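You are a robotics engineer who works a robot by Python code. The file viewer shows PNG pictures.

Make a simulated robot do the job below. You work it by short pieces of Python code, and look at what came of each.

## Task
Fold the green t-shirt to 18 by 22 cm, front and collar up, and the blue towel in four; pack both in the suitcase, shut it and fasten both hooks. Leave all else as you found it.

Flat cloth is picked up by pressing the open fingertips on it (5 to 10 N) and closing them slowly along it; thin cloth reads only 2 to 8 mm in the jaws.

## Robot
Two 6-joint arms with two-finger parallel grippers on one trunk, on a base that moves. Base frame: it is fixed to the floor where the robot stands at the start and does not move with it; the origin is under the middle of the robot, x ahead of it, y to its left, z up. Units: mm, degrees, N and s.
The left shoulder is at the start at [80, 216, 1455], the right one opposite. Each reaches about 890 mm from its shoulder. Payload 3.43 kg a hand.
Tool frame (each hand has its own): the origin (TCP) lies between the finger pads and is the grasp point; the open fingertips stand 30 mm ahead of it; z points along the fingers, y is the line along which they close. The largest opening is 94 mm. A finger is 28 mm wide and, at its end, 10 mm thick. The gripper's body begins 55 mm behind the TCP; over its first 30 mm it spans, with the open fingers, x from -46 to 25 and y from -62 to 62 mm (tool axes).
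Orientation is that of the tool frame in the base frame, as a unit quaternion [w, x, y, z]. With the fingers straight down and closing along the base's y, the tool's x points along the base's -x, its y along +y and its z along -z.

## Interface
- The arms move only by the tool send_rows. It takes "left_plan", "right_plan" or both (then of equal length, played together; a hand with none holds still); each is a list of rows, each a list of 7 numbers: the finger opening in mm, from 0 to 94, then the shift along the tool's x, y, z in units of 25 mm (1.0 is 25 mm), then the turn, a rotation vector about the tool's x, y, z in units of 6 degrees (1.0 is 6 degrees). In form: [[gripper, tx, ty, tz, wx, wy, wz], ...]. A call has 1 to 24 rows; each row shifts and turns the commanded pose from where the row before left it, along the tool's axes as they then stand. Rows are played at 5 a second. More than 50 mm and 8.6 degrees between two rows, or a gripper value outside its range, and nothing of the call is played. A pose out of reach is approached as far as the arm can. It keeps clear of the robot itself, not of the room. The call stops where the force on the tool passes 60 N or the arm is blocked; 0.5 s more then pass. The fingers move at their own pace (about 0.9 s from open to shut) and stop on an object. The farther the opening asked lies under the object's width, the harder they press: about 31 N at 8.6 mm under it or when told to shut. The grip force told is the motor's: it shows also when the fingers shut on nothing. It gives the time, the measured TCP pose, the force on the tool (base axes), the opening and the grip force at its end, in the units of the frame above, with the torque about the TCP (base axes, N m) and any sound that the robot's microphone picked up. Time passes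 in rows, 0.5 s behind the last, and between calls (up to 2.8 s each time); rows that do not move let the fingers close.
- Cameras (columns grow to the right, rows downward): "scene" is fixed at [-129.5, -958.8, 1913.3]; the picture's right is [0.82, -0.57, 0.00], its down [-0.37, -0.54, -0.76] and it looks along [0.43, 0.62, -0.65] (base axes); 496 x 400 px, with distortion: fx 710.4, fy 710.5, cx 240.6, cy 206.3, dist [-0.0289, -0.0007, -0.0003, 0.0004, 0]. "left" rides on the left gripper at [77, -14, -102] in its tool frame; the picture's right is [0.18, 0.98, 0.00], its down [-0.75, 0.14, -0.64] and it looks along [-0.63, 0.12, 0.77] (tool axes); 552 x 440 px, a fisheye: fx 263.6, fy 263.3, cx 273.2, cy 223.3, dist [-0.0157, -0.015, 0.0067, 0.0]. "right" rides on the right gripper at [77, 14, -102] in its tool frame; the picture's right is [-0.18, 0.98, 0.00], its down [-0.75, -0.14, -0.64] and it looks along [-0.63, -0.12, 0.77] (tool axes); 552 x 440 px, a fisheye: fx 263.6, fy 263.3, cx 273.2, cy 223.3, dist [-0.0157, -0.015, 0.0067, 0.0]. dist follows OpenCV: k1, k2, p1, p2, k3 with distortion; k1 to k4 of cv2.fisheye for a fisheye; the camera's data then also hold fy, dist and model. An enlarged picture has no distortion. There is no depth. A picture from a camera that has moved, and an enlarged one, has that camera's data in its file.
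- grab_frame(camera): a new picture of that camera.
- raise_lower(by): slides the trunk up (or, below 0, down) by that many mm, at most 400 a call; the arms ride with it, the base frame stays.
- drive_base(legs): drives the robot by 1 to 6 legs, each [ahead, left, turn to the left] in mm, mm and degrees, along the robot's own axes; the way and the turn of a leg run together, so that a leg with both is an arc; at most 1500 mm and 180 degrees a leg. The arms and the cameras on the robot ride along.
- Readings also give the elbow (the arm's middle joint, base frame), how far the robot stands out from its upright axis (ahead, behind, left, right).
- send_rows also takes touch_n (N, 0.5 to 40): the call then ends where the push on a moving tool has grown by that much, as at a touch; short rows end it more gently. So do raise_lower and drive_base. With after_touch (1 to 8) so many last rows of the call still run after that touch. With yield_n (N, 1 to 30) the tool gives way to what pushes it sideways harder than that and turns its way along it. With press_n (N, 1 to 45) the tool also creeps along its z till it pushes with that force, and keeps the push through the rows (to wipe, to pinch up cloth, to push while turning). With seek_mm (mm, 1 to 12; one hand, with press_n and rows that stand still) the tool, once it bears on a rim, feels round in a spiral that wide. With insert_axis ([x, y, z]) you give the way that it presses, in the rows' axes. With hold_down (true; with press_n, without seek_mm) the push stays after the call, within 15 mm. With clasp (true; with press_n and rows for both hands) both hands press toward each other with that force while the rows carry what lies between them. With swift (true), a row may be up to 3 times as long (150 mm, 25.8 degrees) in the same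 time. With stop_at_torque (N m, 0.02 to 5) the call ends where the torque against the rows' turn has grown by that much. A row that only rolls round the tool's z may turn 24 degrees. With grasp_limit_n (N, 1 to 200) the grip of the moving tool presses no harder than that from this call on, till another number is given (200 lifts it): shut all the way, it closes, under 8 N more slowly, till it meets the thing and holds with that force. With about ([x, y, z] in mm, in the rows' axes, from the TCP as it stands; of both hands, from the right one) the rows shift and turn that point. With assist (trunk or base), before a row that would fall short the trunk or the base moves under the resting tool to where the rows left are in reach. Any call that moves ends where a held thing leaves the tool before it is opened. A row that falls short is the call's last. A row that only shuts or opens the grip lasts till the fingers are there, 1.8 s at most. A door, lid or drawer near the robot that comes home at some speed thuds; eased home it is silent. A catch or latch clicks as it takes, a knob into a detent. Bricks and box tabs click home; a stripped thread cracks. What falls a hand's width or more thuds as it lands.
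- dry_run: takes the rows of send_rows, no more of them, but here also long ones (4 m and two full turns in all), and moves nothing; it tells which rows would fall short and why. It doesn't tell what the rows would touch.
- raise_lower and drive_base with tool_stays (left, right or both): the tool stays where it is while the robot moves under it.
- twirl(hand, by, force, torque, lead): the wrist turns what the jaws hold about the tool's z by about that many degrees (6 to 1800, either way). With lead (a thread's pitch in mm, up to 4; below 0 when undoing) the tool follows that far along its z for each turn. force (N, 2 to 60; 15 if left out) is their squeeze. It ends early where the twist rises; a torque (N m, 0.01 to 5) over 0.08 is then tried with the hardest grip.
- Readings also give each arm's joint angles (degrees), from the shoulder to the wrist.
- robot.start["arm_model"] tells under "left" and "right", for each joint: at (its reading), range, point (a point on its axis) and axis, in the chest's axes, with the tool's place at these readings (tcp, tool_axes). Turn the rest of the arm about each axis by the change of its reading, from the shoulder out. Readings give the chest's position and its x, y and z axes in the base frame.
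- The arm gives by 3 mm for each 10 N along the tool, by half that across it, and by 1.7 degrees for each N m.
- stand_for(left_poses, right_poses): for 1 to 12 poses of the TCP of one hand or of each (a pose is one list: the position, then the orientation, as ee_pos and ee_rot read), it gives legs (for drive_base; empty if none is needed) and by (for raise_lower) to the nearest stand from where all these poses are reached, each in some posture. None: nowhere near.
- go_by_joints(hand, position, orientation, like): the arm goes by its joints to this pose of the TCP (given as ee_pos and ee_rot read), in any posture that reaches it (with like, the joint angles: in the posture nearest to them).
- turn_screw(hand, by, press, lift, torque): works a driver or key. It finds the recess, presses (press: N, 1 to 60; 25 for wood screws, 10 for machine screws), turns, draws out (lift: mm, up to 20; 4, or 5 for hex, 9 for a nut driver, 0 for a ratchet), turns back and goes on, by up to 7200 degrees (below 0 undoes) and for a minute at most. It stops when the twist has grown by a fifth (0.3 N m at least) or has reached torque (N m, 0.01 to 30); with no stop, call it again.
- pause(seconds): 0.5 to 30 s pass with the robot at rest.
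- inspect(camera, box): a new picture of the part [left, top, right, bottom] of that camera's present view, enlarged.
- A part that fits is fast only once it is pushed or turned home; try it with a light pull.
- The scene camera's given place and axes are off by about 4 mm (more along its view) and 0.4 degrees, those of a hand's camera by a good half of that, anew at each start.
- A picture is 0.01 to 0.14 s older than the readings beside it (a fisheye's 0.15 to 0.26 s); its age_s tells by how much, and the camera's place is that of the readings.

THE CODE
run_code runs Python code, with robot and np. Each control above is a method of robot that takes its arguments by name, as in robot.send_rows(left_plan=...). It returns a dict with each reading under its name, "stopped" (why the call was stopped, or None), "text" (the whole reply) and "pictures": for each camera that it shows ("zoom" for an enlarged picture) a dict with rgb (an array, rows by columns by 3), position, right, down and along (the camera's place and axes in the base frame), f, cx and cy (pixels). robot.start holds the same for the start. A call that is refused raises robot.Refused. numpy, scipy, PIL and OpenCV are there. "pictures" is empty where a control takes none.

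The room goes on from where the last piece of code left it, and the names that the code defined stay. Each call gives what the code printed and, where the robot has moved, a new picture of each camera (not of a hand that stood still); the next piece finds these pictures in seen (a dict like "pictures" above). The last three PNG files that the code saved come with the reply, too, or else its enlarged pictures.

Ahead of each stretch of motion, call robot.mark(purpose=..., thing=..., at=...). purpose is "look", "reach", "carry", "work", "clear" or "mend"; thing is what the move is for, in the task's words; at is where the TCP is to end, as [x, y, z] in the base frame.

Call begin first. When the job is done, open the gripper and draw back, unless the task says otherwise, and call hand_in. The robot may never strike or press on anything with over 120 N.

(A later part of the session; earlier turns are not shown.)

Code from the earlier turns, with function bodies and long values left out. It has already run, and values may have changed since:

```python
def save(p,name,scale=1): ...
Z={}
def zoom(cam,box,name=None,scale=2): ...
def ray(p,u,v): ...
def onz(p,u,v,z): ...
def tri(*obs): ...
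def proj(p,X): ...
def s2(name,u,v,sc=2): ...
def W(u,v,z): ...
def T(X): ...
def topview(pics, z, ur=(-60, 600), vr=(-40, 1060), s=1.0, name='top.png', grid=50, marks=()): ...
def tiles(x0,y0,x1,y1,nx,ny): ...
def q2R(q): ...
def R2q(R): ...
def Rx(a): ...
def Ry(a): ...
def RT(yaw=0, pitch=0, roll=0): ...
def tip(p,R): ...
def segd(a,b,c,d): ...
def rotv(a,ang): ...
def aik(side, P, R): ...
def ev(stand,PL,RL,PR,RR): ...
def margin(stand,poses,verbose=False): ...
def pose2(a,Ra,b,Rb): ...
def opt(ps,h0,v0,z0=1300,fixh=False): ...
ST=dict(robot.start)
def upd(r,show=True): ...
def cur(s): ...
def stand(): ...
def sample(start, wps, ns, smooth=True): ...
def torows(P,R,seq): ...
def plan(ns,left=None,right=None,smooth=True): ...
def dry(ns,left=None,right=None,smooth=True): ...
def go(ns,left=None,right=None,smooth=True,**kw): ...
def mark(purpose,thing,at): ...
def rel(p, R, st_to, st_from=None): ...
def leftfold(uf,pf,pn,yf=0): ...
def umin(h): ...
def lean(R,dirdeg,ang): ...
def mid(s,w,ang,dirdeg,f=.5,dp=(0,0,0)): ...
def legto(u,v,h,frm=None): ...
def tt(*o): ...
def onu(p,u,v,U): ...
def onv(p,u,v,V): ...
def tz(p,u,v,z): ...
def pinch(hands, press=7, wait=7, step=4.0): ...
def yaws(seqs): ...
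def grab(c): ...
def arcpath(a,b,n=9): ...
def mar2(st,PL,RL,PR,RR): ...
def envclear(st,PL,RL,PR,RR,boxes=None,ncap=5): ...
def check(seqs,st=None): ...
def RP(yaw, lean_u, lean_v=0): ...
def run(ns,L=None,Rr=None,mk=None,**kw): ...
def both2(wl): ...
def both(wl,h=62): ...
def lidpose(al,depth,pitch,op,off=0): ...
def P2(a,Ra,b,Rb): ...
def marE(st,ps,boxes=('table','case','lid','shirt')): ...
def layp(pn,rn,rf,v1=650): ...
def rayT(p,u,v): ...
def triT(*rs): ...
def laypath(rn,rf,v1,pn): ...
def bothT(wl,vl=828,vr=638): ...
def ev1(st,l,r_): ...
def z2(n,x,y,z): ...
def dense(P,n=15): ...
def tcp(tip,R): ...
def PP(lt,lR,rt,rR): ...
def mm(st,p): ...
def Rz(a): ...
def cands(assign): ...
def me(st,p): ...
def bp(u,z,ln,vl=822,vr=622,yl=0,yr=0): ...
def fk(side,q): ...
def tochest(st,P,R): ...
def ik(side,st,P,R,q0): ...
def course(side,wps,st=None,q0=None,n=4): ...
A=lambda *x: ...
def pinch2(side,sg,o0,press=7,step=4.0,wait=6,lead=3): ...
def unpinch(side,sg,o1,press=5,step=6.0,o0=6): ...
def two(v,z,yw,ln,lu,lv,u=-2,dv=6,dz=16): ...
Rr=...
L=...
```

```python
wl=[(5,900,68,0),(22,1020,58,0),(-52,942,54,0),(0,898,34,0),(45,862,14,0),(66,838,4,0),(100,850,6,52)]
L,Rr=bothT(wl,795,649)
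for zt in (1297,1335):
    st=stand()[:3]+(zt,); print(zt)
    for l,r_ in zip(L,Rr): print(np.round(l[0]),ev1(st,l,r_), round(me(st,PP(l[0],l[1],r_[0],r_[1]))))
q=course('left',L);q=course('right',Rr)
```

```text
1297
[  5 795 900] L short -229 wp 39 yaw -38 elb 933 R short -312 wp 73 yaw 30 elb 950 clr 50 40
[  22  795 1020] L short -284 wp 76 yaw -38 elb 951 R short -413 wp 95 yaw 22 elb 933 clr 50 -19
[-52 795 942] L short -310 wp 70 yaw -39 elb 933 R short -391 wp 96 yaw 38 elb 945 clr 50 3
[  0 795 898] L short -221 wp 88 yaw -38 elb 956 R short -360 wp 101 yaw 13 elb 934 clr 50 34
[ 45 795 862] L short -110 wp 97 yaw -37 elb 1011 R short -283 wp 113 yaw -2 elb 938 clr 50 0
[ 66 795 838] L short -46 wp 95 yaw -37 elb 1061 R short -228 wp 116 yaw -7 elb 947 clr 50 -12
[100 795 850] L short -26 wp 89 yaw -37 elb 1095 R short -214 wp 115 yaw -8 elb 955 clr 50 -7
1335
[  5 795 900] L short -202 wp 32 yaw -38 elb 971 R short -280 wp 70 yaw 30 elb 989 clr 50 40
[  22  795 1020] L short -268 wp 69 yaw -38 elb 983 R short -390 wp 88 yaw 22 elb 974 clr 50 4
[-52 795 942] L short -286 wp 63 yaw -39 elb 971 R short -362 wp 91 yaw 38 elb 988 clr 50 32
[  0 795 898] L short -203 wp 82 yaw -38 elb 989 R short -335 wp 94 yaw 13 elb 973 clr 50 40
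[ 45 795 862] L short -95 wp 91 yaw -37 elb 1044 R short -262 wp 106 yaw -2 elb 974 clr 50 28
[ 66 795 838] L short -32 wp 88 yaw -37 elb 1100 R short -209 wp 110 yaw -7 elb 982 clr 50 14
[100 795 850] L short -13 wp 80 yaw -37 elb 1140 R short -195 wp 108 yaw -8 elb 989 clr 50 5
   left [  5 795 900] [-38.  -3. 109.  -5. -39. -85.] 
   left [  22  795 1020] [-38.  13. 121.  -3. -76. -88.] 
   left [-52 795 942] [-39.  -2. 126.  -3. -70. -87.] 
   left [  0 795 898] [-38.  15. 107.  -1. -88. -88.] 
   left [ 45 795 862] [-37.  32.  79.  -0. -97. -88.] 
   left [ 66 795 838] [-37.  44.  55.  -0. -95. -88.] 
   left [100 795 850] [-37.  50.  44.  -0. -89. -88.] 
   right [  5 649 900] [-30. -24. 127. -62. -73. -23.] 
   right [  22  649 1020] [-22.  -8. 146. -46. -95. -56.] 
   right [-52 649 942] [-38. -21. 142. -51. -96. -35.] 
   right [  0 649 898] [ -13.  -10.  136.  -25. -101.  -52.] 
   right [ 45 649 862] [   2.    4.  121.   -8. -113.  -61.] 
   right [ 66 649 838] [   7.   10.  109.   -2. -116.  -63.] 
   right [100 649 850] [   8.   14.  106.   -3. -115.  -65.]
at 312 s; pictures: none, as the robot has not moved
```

```python
L=[(A(-4,822,825),RP(-90,75),30),(A(-3,821,827),RP(-90,75),0),(A(-3,821,827),RP(-90,75),0)]
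r=run([1,1,4],L,None,('reach','blue towel'))
print(ST['left_opening'])
if ST['left_opening']>4.5:
    mark('work','blue towel',[-5,649,1035])
    r=robot.raise_lower(by=38); upd(r,False)
    L=[(A(6,811,925),RP(-90,70),0),(A(24,795,1020),RP(-90,60),0)]
    Rr=[(A(6,665,925),RP(90,70),0),(A(24,649,1020),RP(90,60),0)]
    r=run([2,3],L,Rr,('work','blue towel'))
zoom('scene',[170,0,330,130],'tw2');zoom('left',[100,0,380,240],'twl');zoom('right',[170,0,450,240],'twr')
```

```text
L short -166 wp 14 elb 933 | R short -215 wp 72 elb 944 | clear 49 env (71, 'left', 2, 'table', 2)
stopped: None | t 314.2
  left tip [ -2.8 821.2 827. ] z [0.97, 0.0, -0.26] y [0.26, 0.0, 0.97] F [2.2 3.  2.9] op 7.2 gf 30.9
  right tip [ -3.9 674.7 825.5] z [0.97, -0.01, -0.26] y [-0.26, -0.01, -0.97] F [-2.9  1.7  4. ] op 6.0 gf 30.6
  stand [-488.5  592.    35.  1296.9]
   {'left_mean force': [3.21, 1.84, 1.65], 'right_mean force': [-1.87, 2.79, 4.0], "left joints allow a turn about the tool's z of": [80.0, -270.0]}
  # left_mean force: [3.21, 1.84, 1.65]
  # right_mean force: [-1.87, 2.79, 4.0]
  # left joints allow a turn about the tool's z of: [80.0, -270.0]
7.2
L short -192 wp 66 elb 971 | R short -251 wp 86 elb 974 | clear 49 env (93, 'right', 3, 'table', 1)
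stopped: None | t 316.7
  left tip [  24.1  794.9 1020.4] z [0.87, 0.0, -0.5] y [0.5, 0.01, 0.87] F [2.8 4.3 0.2] op 7.2 gf 30.6
  right tip [  24.4  647.9 1019.9] z [0.87, 0.0, -0.5] y [-0.5, -0.0, -0.87] F [-3.4  1.8  1.5] op 5.5 gf 31.1
  stand [-488.5  592.    35.  1334.9]
   {"left joints allow a turn about the tool's z of": [80.0, -260.0], "right joints allow a turn about the tool's z of": [220.0, -120.0]}
  # left joints allow a turn about the tool's z of: [80.0, -260.0]
  # right joints allow a turn about the tool's z of: [220.0, -120.0]
at 318 s; pictures: scene, right, left, tw2.png, twl.png, twr.png
```

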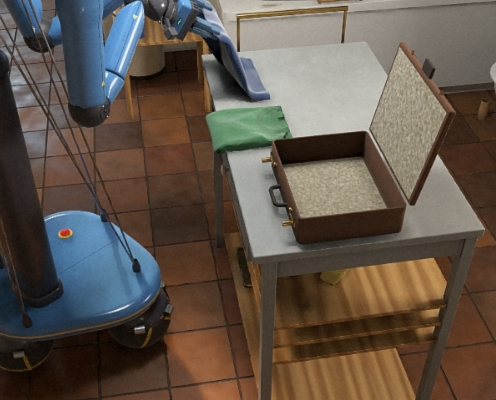

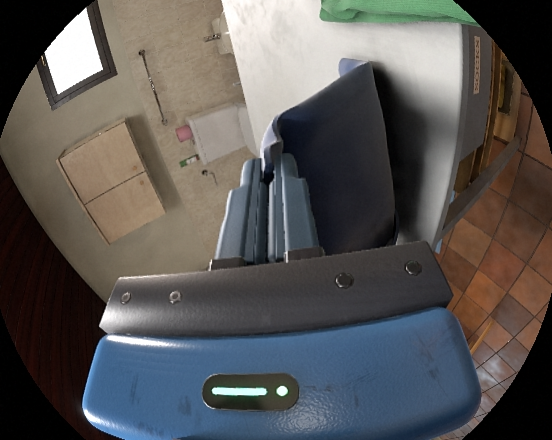

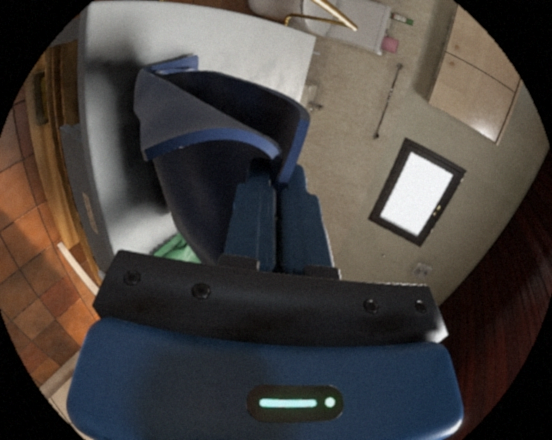

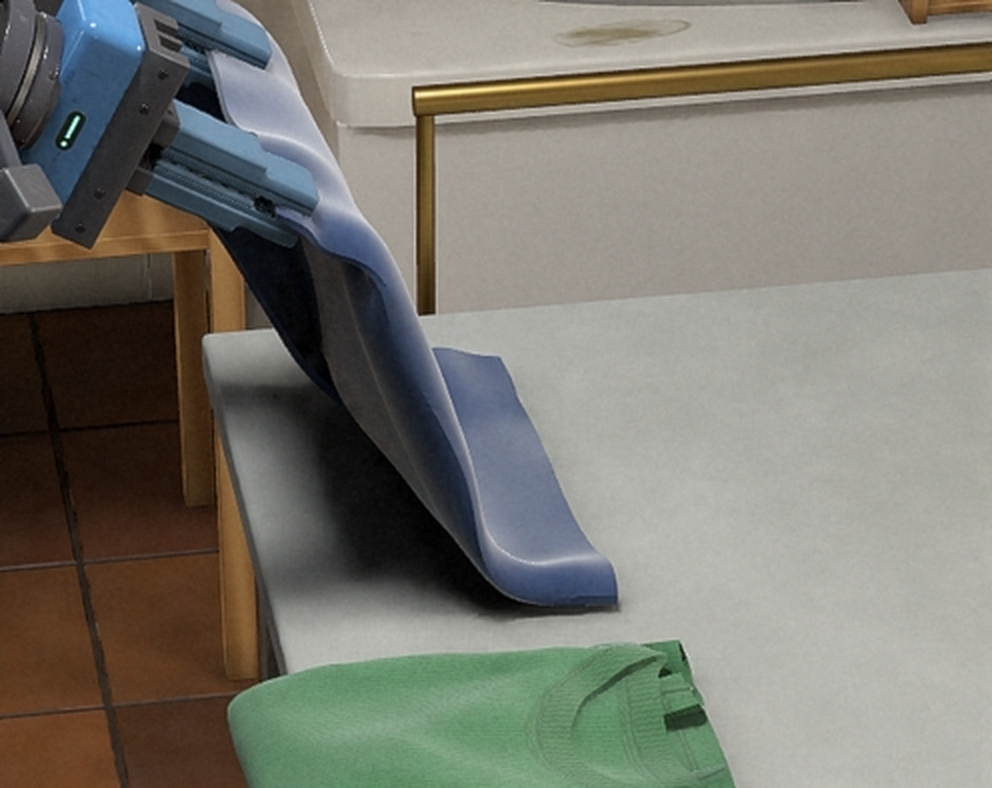

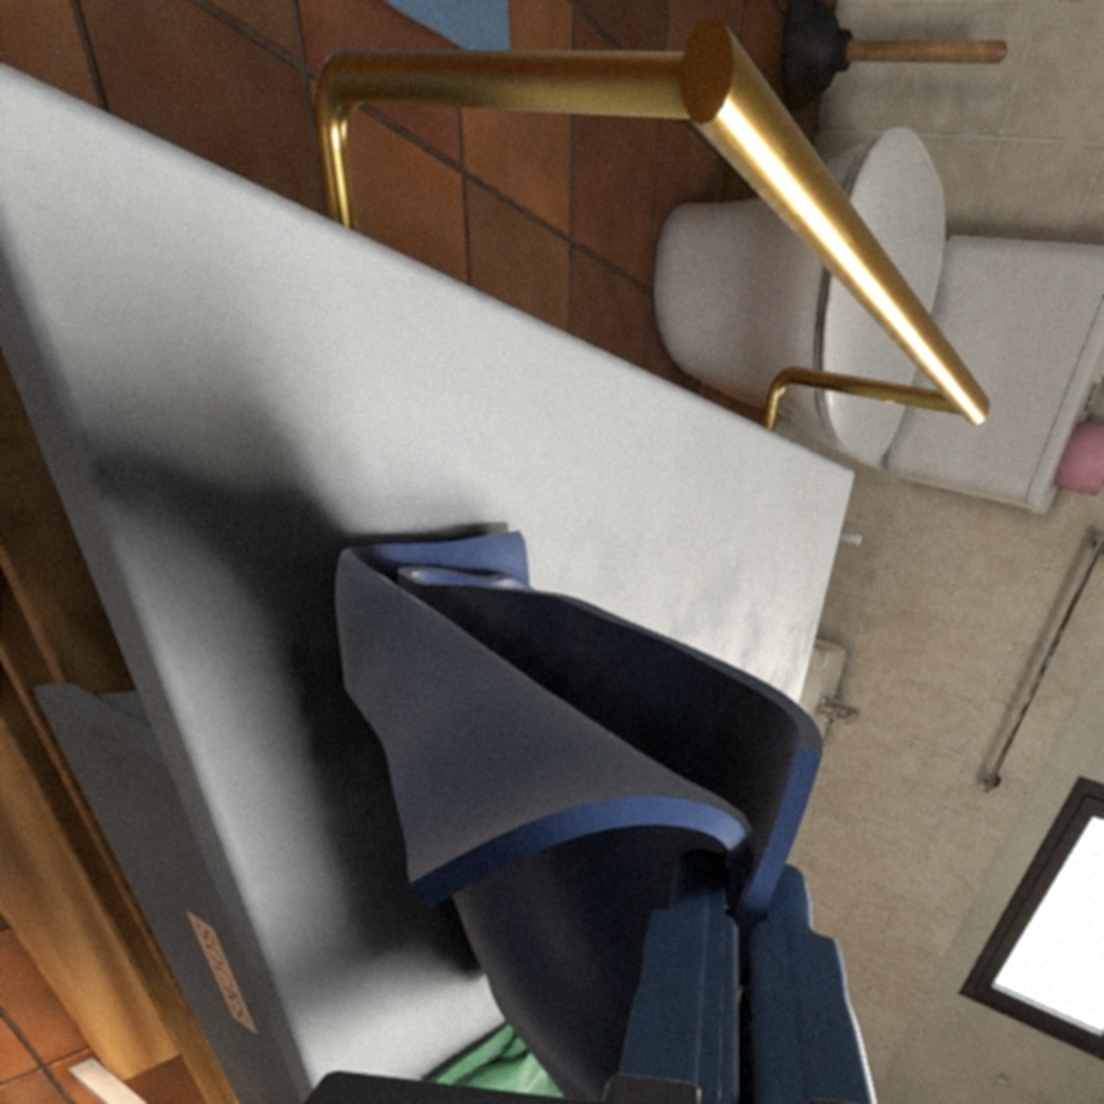

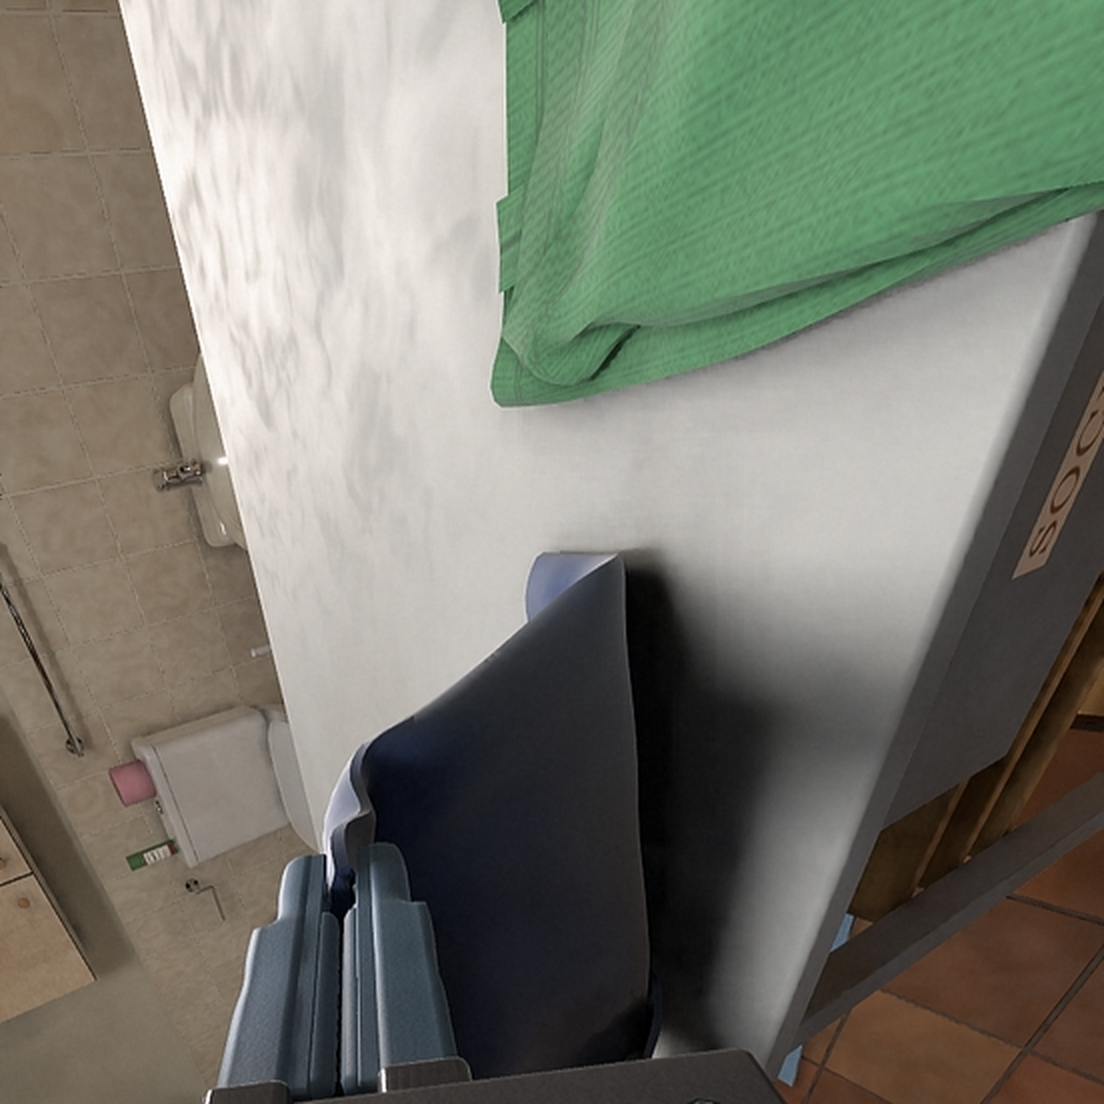

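```python
L,Rr=bothT([(85,1072,57,0),(150,1106,55,0)],795,649)
course('right',Rr)
r=run([3,3],L,Rr,('work','blue towel'))
zoom('scene',[170,0,330,130],'tw2');zoom('left',[60,0,360,240],'twl')
```

```text
right [  85  649 1072] [-10.   0. 141. -36. -94. -64.] 
   right [ 150  649 1106] [ -1.  13. 135. -29. -98. -72.] 
L short -171 wp 76 elb 990 | R short -352 wp 98 elb 971 | clear 50 env (152, 'right', 0, 'shirt', 6)
stopped: None | t 319.6
  left tip [ 148.8  794.6 1106.4] z [0.82, -0.0, -0.57] y [0.57, -0.01, 0.82] F [ 2.2  1.5 -1.7] op 7.2 gf 31.1
  right tip [ 149.4  648.4 1106.5] z [0.82, 0.01, -0.57] y [-0.57, 0.01, -0.82] F [-0.1  2.9  2. ] op 5.5 gf 30.8
  stand [-488.5  592.    35.  1335. ]
   {"left joints allow a turn about the tool's z of": [80.0, -260.0], "right joints allow a turn about the tool's z of": [240.0, -100.0]}
  # left joints allow a turn about the tool's z of: [80.0, -260.0]
  # right joints allow a turn about the tool's z of: [240.0, -100.0]
at 320 s; pictures: scene, right, left, tw2.png, twl.png
```

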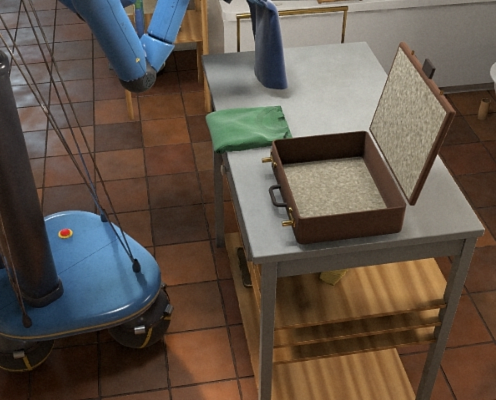

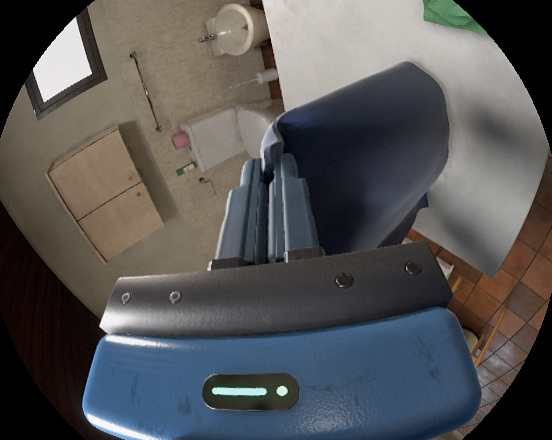

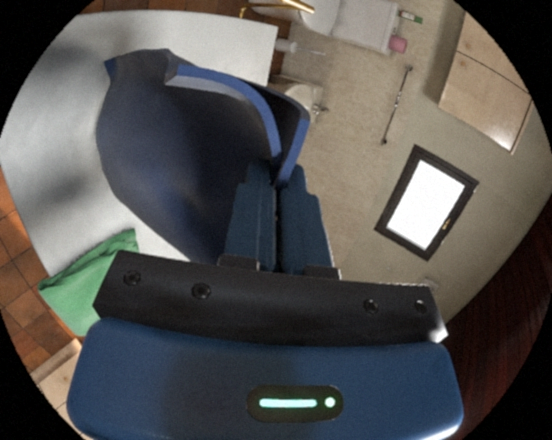

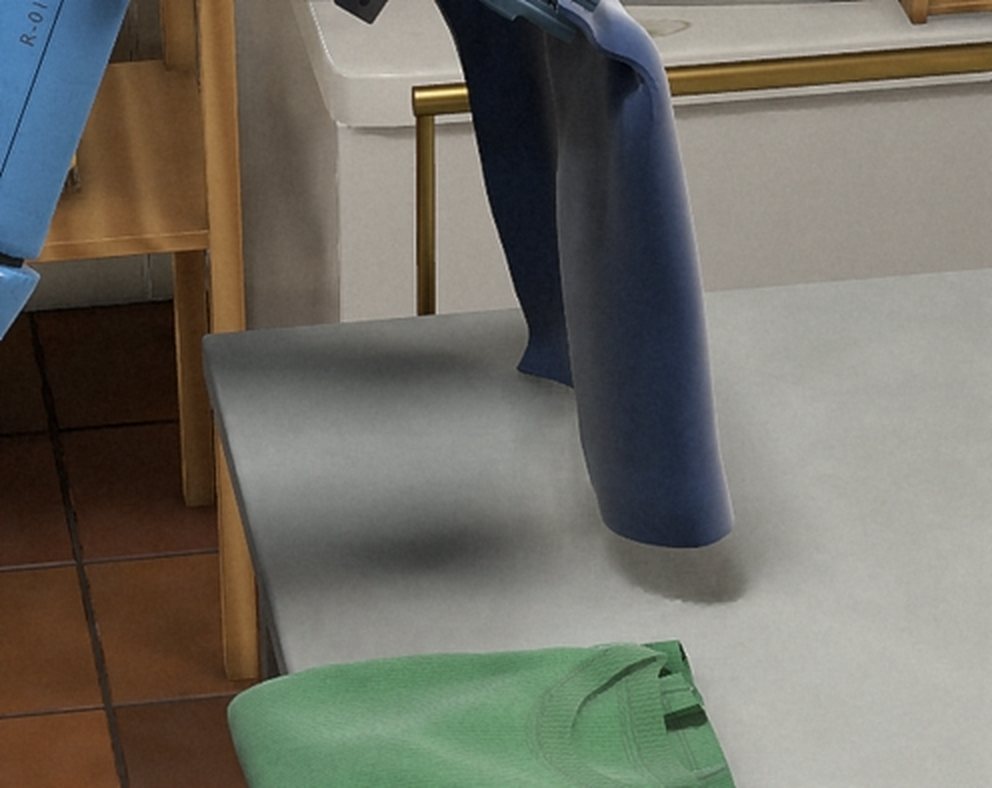

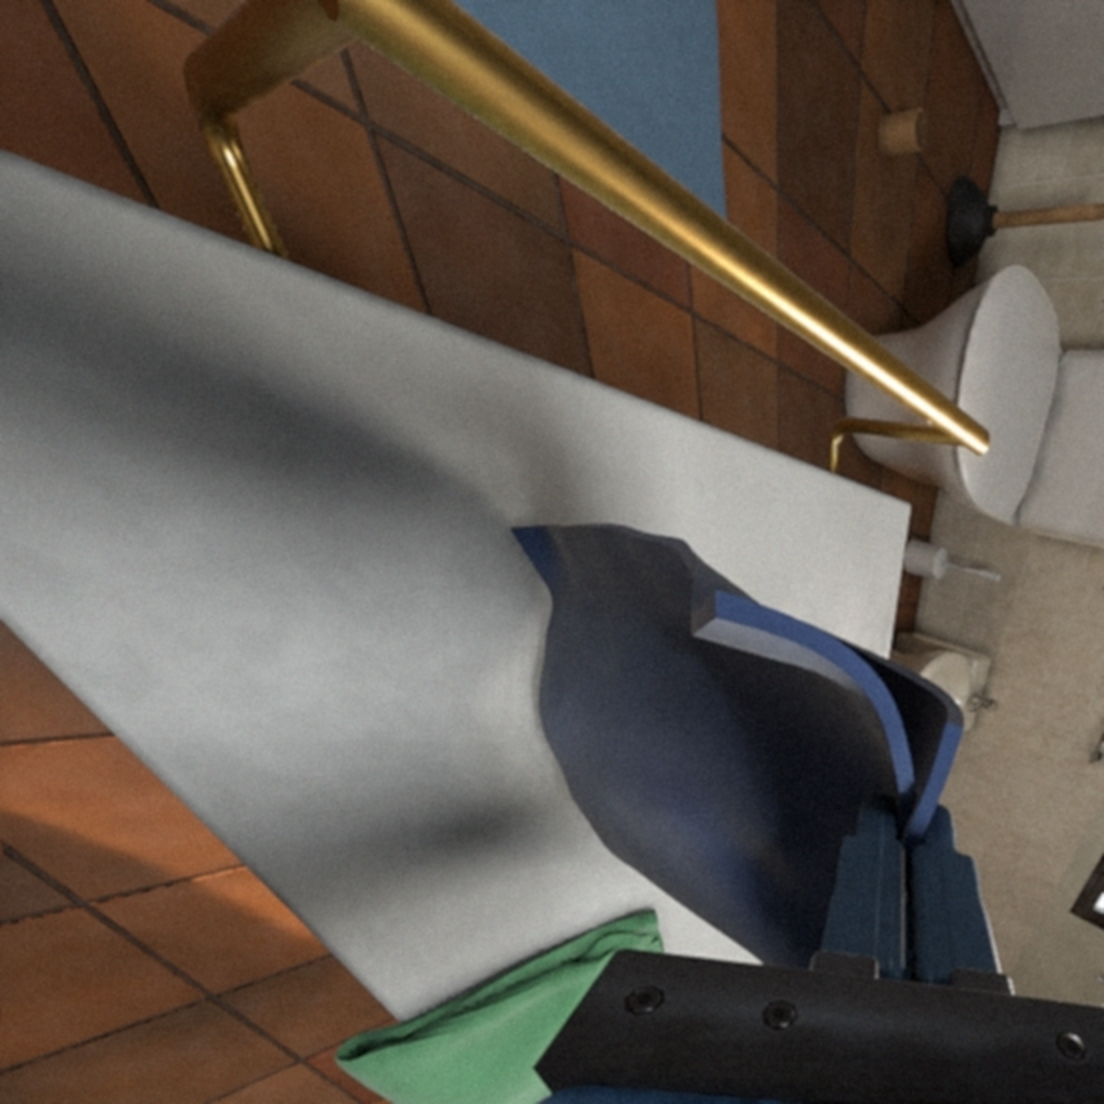

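```python
def bt(u,z,ln,vl): return (A(u,vl,z),RP(-90,ln),0),(A(u,vl-146,z),RP(90,ln),0)
ws=[bt(112,1090,55,794),bt(60,1052,56,790),bt(-15,1000,58,785),bt(-96,949,58,781)]
for l,r_ in ws: print(np.round(l[0]),ev1(stand(),l,r_), round(me(stand(),PP(l[0],l[1],r_[0],r_[1]))))
r=run([2,2,3,4],[w[0] for w in ws],[w[1] for w in ws],('work','blue towel'))
zoom('scene',[160,10,310,130],'tw2');zoom('left',[120,20,360,240],'twl')
topview([Z['tw2']],828,ur=(-100,220),vr=(540,920),s=2.0,name='/tmp/tv.png',grid=25)
```

```text
[ 112.  794. 1090.] L short -204 wp 78 yaw -38 elb 1036 R short -376 wp 98 yaw 5 elb 980 clr 50 18
[  60.  790. 1052.] L short -244 wp 75 yaw -38 elb 1003 R short -395 wp 93 yaw 13 elb 971 clr 50 -1
[ -15.  785. 1000.] L short -289 wp 67 yaw -40 elb 974 R short -396 wp 89 yaw 29 elb 982 clr 50 -2
[-96. 781. 949.] L short -320 wp 57 yaw -43 elb 974 R short -370 wp 100 yaw 54 elb 997 clr 50 3
L short -187 wp 78 elb 971 | R short -365 wp 100 elb 971 | clear 50 env (161, 'right', 0, 'shirt', 1)
stopped: None | t 325.4
  left tip [-96.4 780.7 950.3] z [0.85, -0.0, -0.53] y [0.53, 0.0, 0.85] F [4.6 4.1 2.3] op 7.2 gf 31.1
  right tip [-97.  635.9 950.4] z [0.84, -0.0, -0.54] y [-0.54, -0.0, -0.84] F [0.1 1.2 2.3] op 5.5 gf 31.1
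  stand [-488.5  592.    35.  1335. ]
   {"left joints allow a turn about the tool's z of": [90.0, -250.0], "right joints allow a turn about the tool's z of": [190.0, -150.0]}
  # left joints allow a turn about the tool's z of: [90.0, -250.0]
  # right joints allow a turn about the tool's z of: [190.0, -150.0]
at 326 s; pictures: scene, right, left, tw2.png, twl.png, tv.png
```

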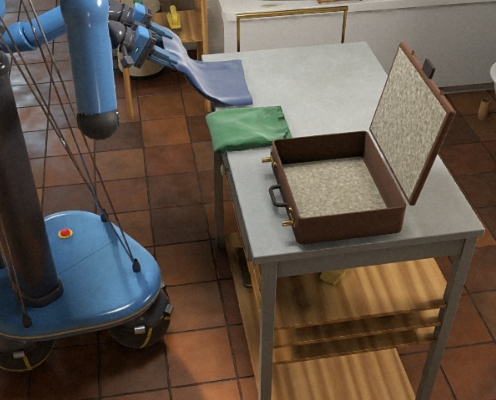

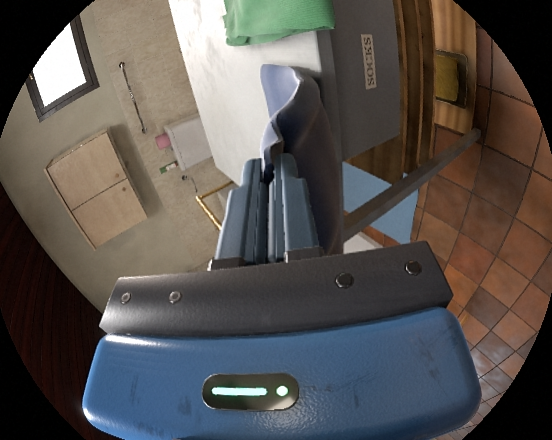

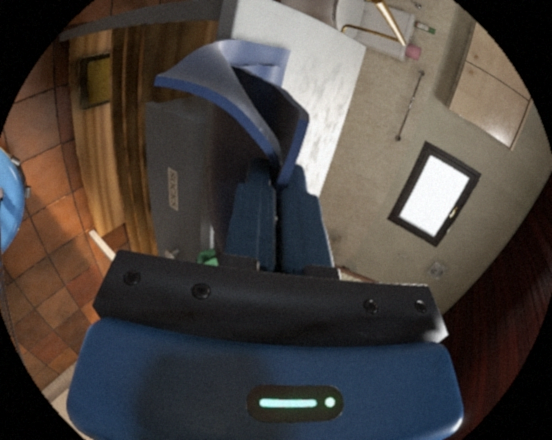

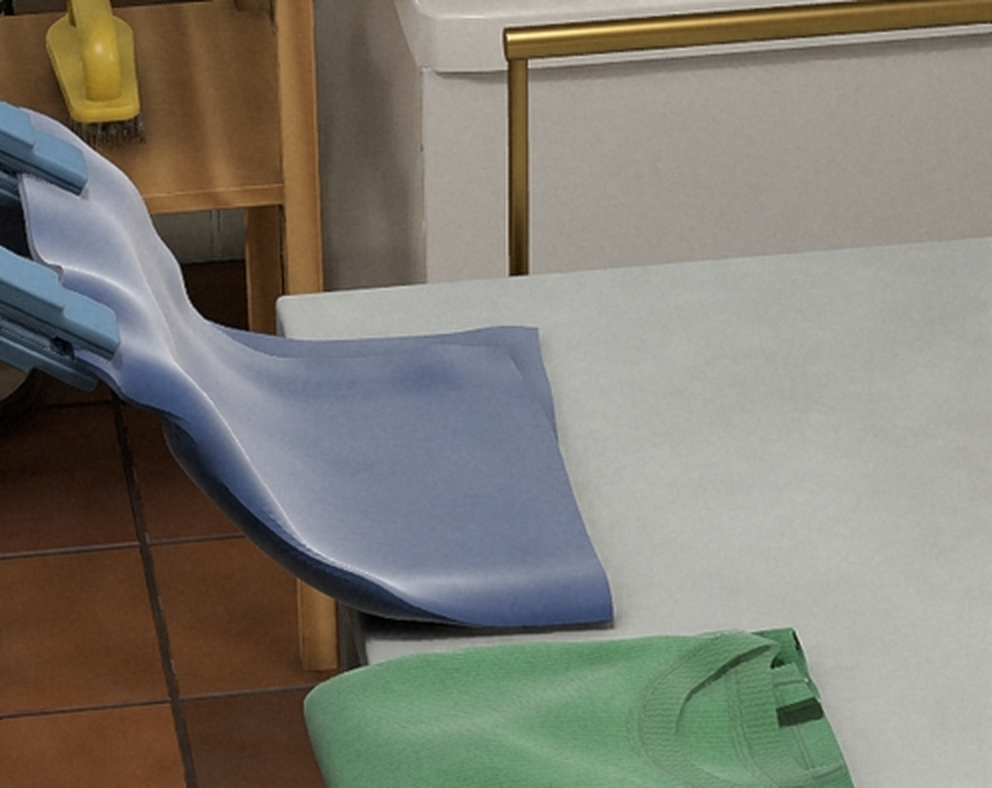

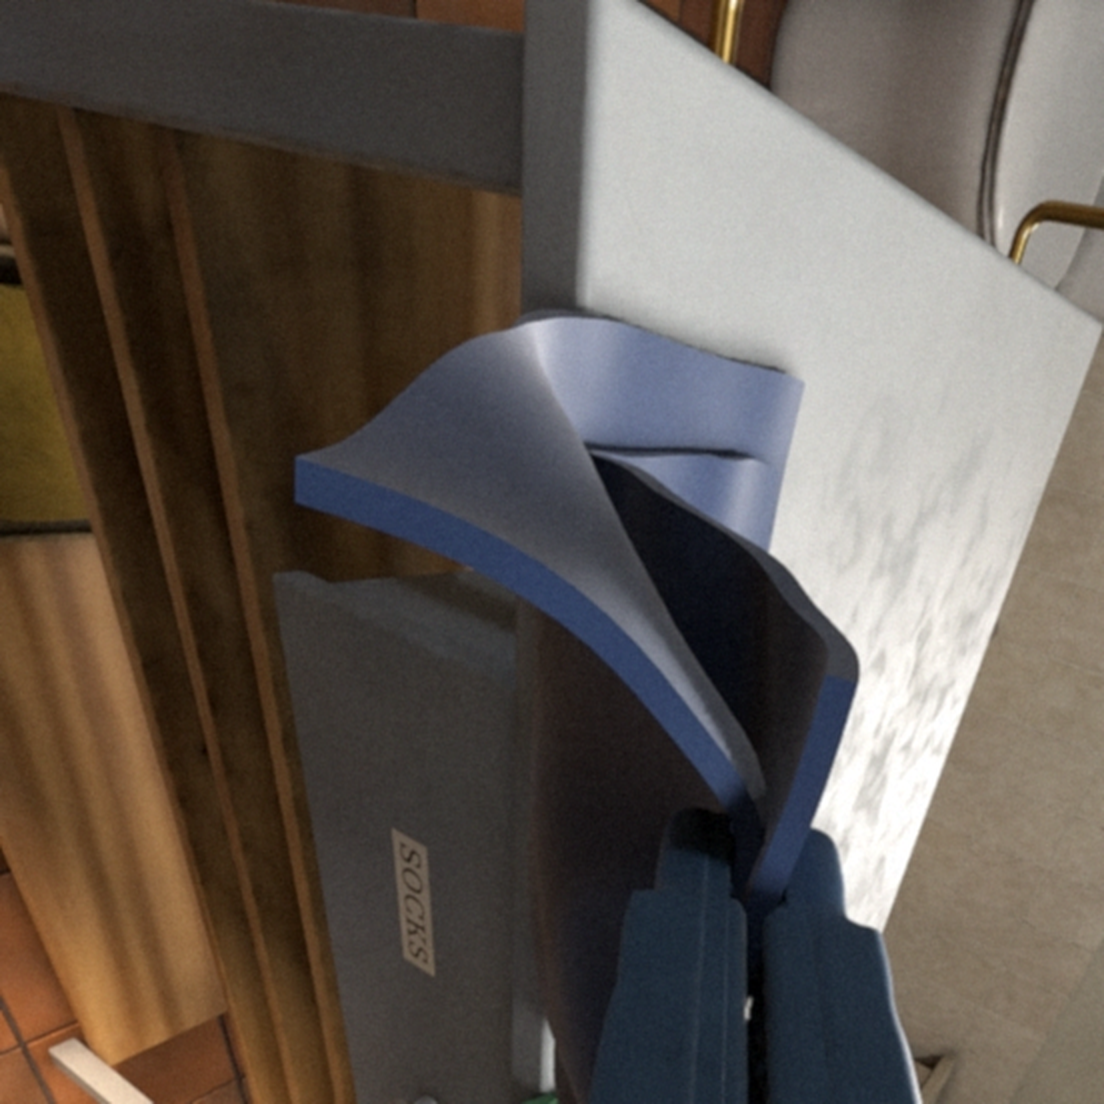

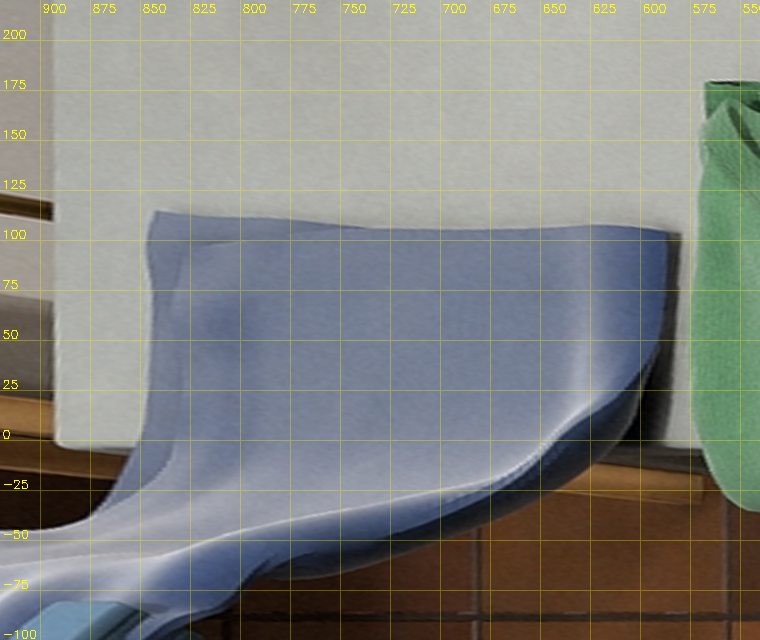

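```python
ws=[bt(-48,946,46,778),bt(8,920,30,773),bt(52,882,14,769)]
for l,r_ in ws: print(np.round(l[0]),ev1(stand(),l,r_), round(me(stand(),PP(l[0],l[1],r_[0],r_[1]))))
r=run([3,3,3],[w[0] for w in ws],[w[1] for w in ws],('work','blue towel'))
zoom('scene',[170,40,290,135],'tw2');zoom('left',[140,0,400,230],'twl'); zoom('right',[150,20,400,230],'twr')
```

```text
[-48. 778. 946.] L short -283 wp 76 yaw -41 elb 973 R short -389 wp 94 yaw 29 elb 986 clr 50 5
[  8. 773. 920.] L short -196 wp 89 yaw -40 elb 1000 R short -355 wp 101 yaw 6 elb 972 clr 50 39
[ 52. 769. 882.] L short -95 wp 93 yaw -40 elb 1052 R short -280 wp 109 yaw -6 elb 974 clr 50 15
L short -95 wp 93 elb 971 | R short -280 wp 109 elb 971 | clear 49 env (96, 'right', 3, 'shirt', 9)
stopped: None | t 328.2
  left tip [ 51.8 768.7 882.1] z [0.24, -0.0, -0.97] y [0.97, -0.0, 0.24] F [ 1.6  0.5 -1.5] op 6.7 gf 30.8
  right tip [ 52.2 622.6 882.8] z [0.25, 0.0, -0.97] y [-0.97, 0.0, -0.25] F [-0.6  1.5  1.4] op 5.5 gf 31.0
  stand [-488.5  592.    35.  1335. ]
   {"left joints allow a turn about the tool's z of": [80.0, -250.0], "right joints allow a turn about the tool's z of": [230.0, -100.0]}
  # left joints allow a turn about the tool's z of: [80.0, -250.0]
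  # right joints allow a turn about the tool's z of: [230.0, -100.0]
at 329 s; pictures: scene, right, left, tw2.png, twl.png, twr.png
```

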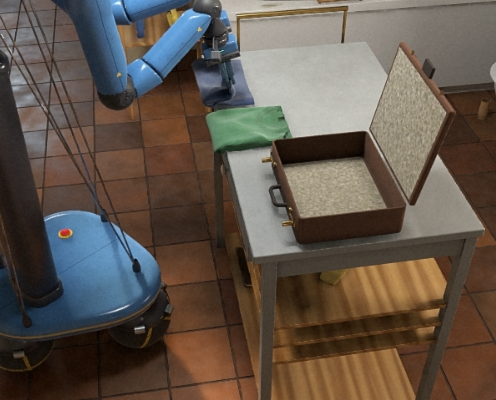

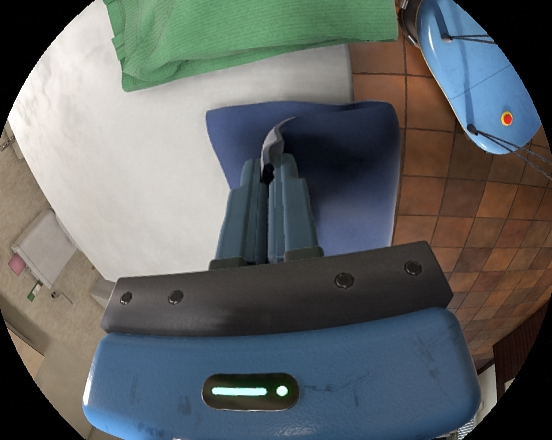

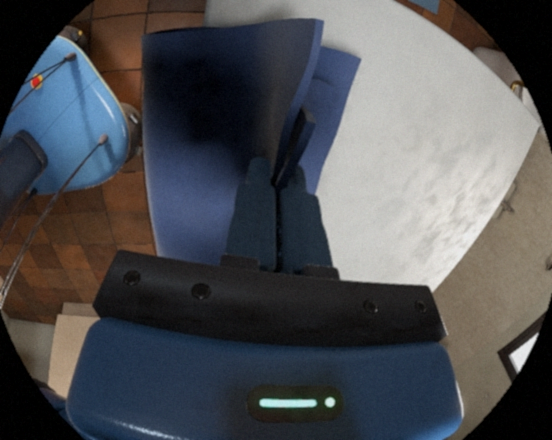

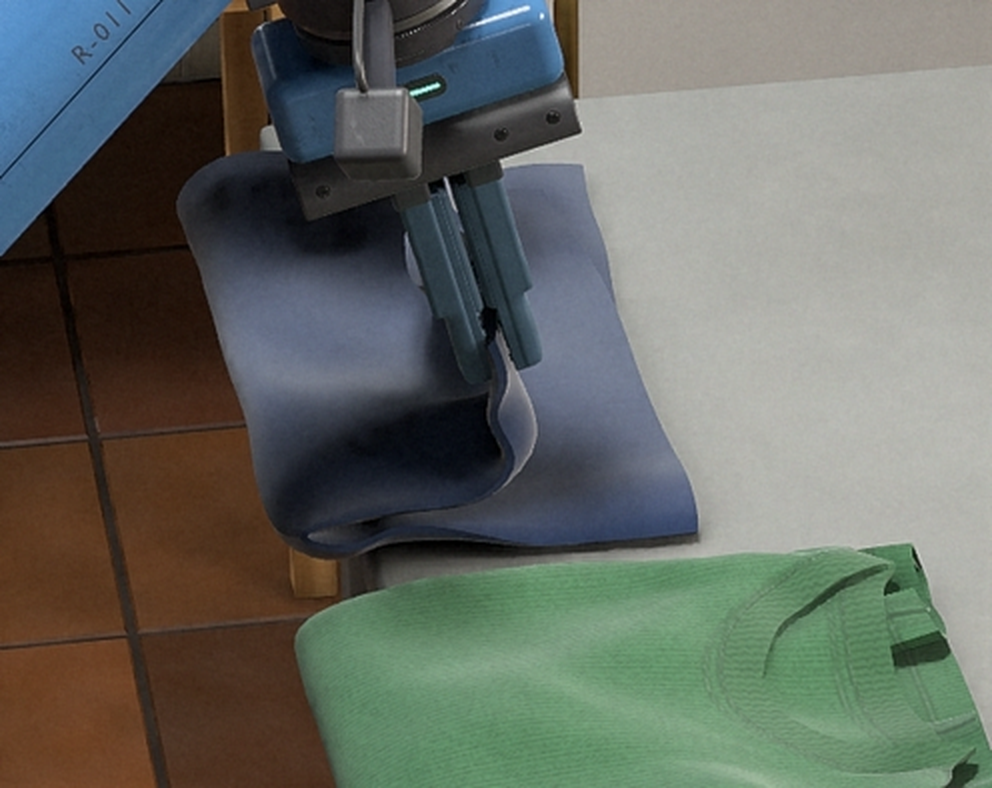

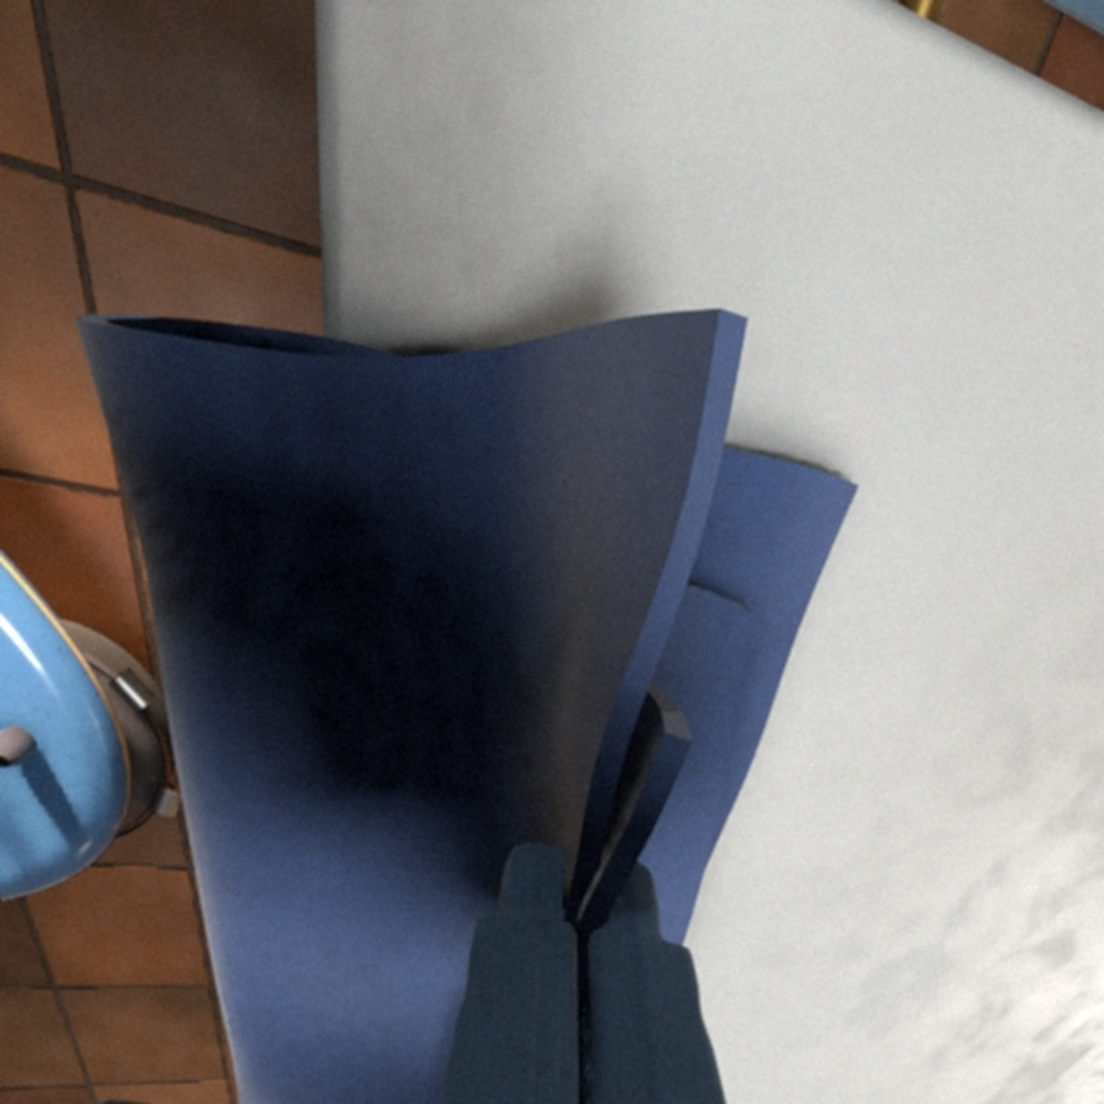

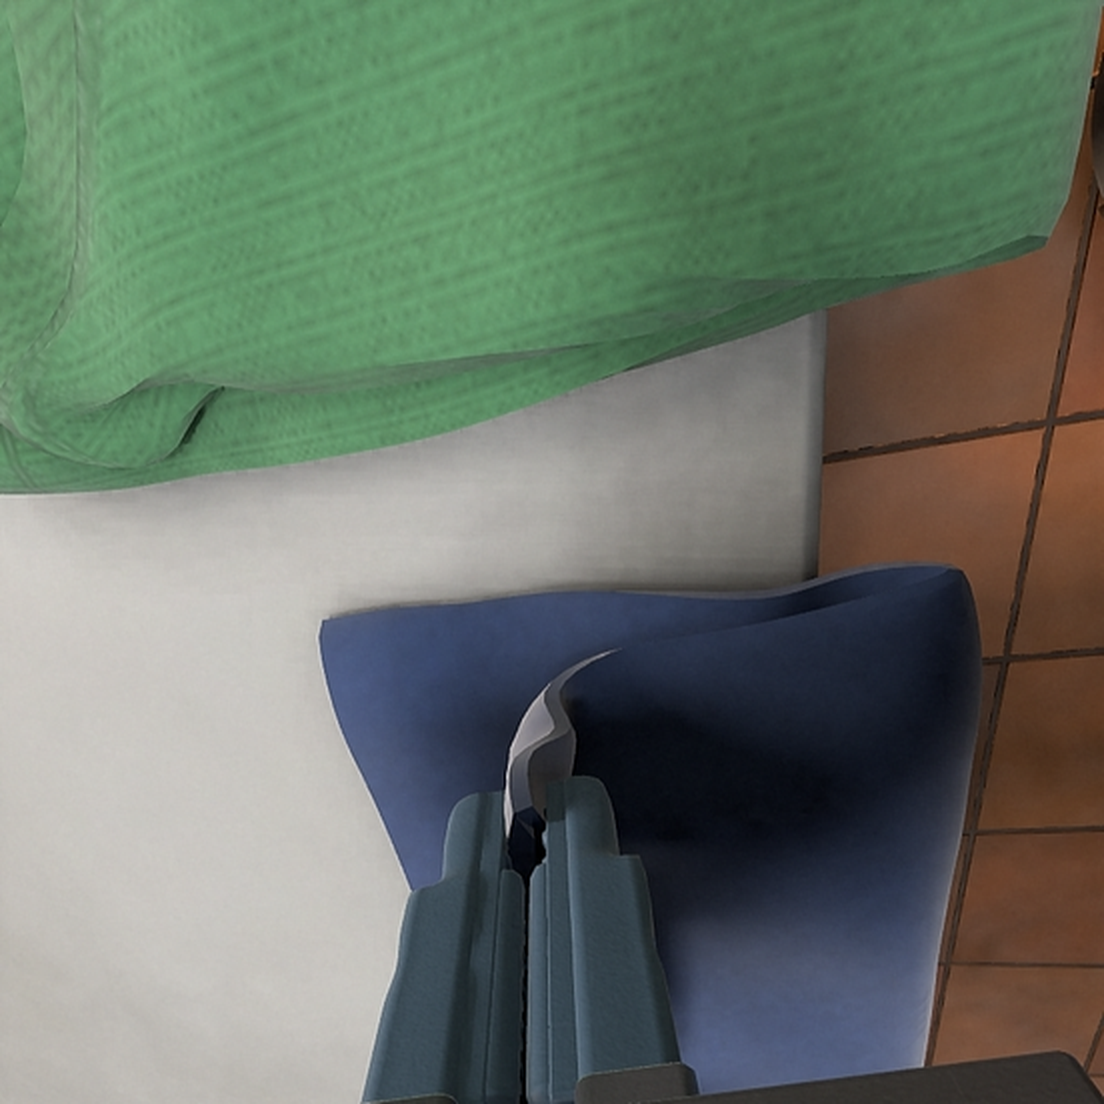

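```python
print('left far',z2('twl',857,487,825),z2('twl',750,607,828),z2('twl',690,930,828))
print('right far',z2('twr',322,620,830),z2('twr',410,885,829),tt(s2('twr',322,620),s2('tw2',697,533)))
print('fold',tt(s2('twl',80,320),s2('tw2',178,203)),tt(s2('twr',960,572),s2('tw2',280,530)))
for u in (55,65,75): print(np.round(onu(*s2('twl',735,312),u)),np.round(onu(*s2('twl',680,740),u)))
```

```text
left far [120.5 848.5 825. ] [101.3 821.9 828. ] [115.5 727.8 828. ]
right far [112.4 588.3 830. ] [113.9 662.1 829. ] (array([110.6, 587.9, 828.3]), [2.5, 2.5])
fold (array([-37.5, 845.3, 823.8]), [2.6, 2.6]) (array([-26.9, 595.5, 835.6]), [6.8, 6.8])
[ 55. 861. 887.] [ 55. 814. 906.]
[ 65. 864. 863.] [ 65. 807. 885.]
[ 75. 868. 839.] [ 75. 800. 865.]
at 329 s; pictures: none, as the robot has not moved
```

```python
def nf(u,z,ln,op,v,yaw):   # pose from the near fingertip's place
    k=max(op,6)/2+5; return (A(u+k*np.cos(np.radians(ln)),v,z+k*np.sin(np.radians(ln))),RP(yaw,ln),op)
seq=[(66,858,9,0),(72,838,5,0),(72,839,5,26),(74,840,6,50),(112,843,15,50),(120,885,22,50)]
L=[nf(u,z,ln,op,759 if i else 762,-90) for i,(u,z,ln,op) in enumerate(seq)]
Rr=[nf(u+6,z,ln+2,op,613 if i else 616,90) for i,(u,z,ln,op) in enumerate(seq)]
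for l,r_ in zip(L,Rr): print(np.round(l[0]),ev1(stand(),l,r_))
r=run([1,2,2,2,3,2],L,Rr,('work','blue towel'))
zoom('scene',[170,40,290,135],'tw2');zoom('left',[140,0,440,250],'twl'); zoom('right',[150,20,450,250],'twr')
```

```text
[ 74. 762. 859.] L short -49 wp 88 yaw -40 elb 1087 R short -242 wp 107 yaw -10 elb 977 clr 50
[ 80. 759. 839.] L short -21 wp 84 yaw -40 elb 1118 R short -216 wp 107 yaw -12 elb 980 clr 50
[ 90. 759. 841.] L short -13 wp 81 yaw -40 elb 1136 R short -209 wp 107 yaw -12 elb 982 clr 50
[104. 759. 843.] L short -5 wp 75 yaw -40 elb 1161 R short -203 wp 106 yaw -13 elb 985 clr 50
[141. 759. 851.] L short -4 wp 66 yaw -40 elb 1164 R short -202 wp 97 yaw -13 elb 985 clr 50
[148. 759. 896.] L short -36 wp 75 yaw -40 elb 1114 R short -236 wp 98 yaw -12 elb 983 clr 50
L short -2 wp 88 elb 1087 | R short -200 wp 107 elb 977 | clear 50 env (60, 'right', 3, 'shirt', 3)
stopped: None | t 332.0
  left tip [147.9 759.1 896.8] z [0.37, 0.0, -0.93] y [0.93, 0.0, 0.37] F [ 1.5  0.7 -1.4] op 49.4 gf 0.1
  right tip [153.7 613.3 896.3] z [0.41, -0.0, -0.91] y [-0.91, 0.0, -0.41] F [-1.   1.7  0.3] op 50.2 gf 0.1
  stand [-488.5  592.    35.  1335. ]
   {"left joints allow a turn about the tool's z of": [80.0, -250.0], "right joints allow a turn about the tool's z of": [240.0, -100.0]}
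  # left joints allow a turn about the tool's z of: [80.0, -250.0]
  # right joints allow a turn about the tool's z of: [240.0, -100.0]
at 332 s; pictures: scene, right, left, tw2.png, twl.png, twr.png
```

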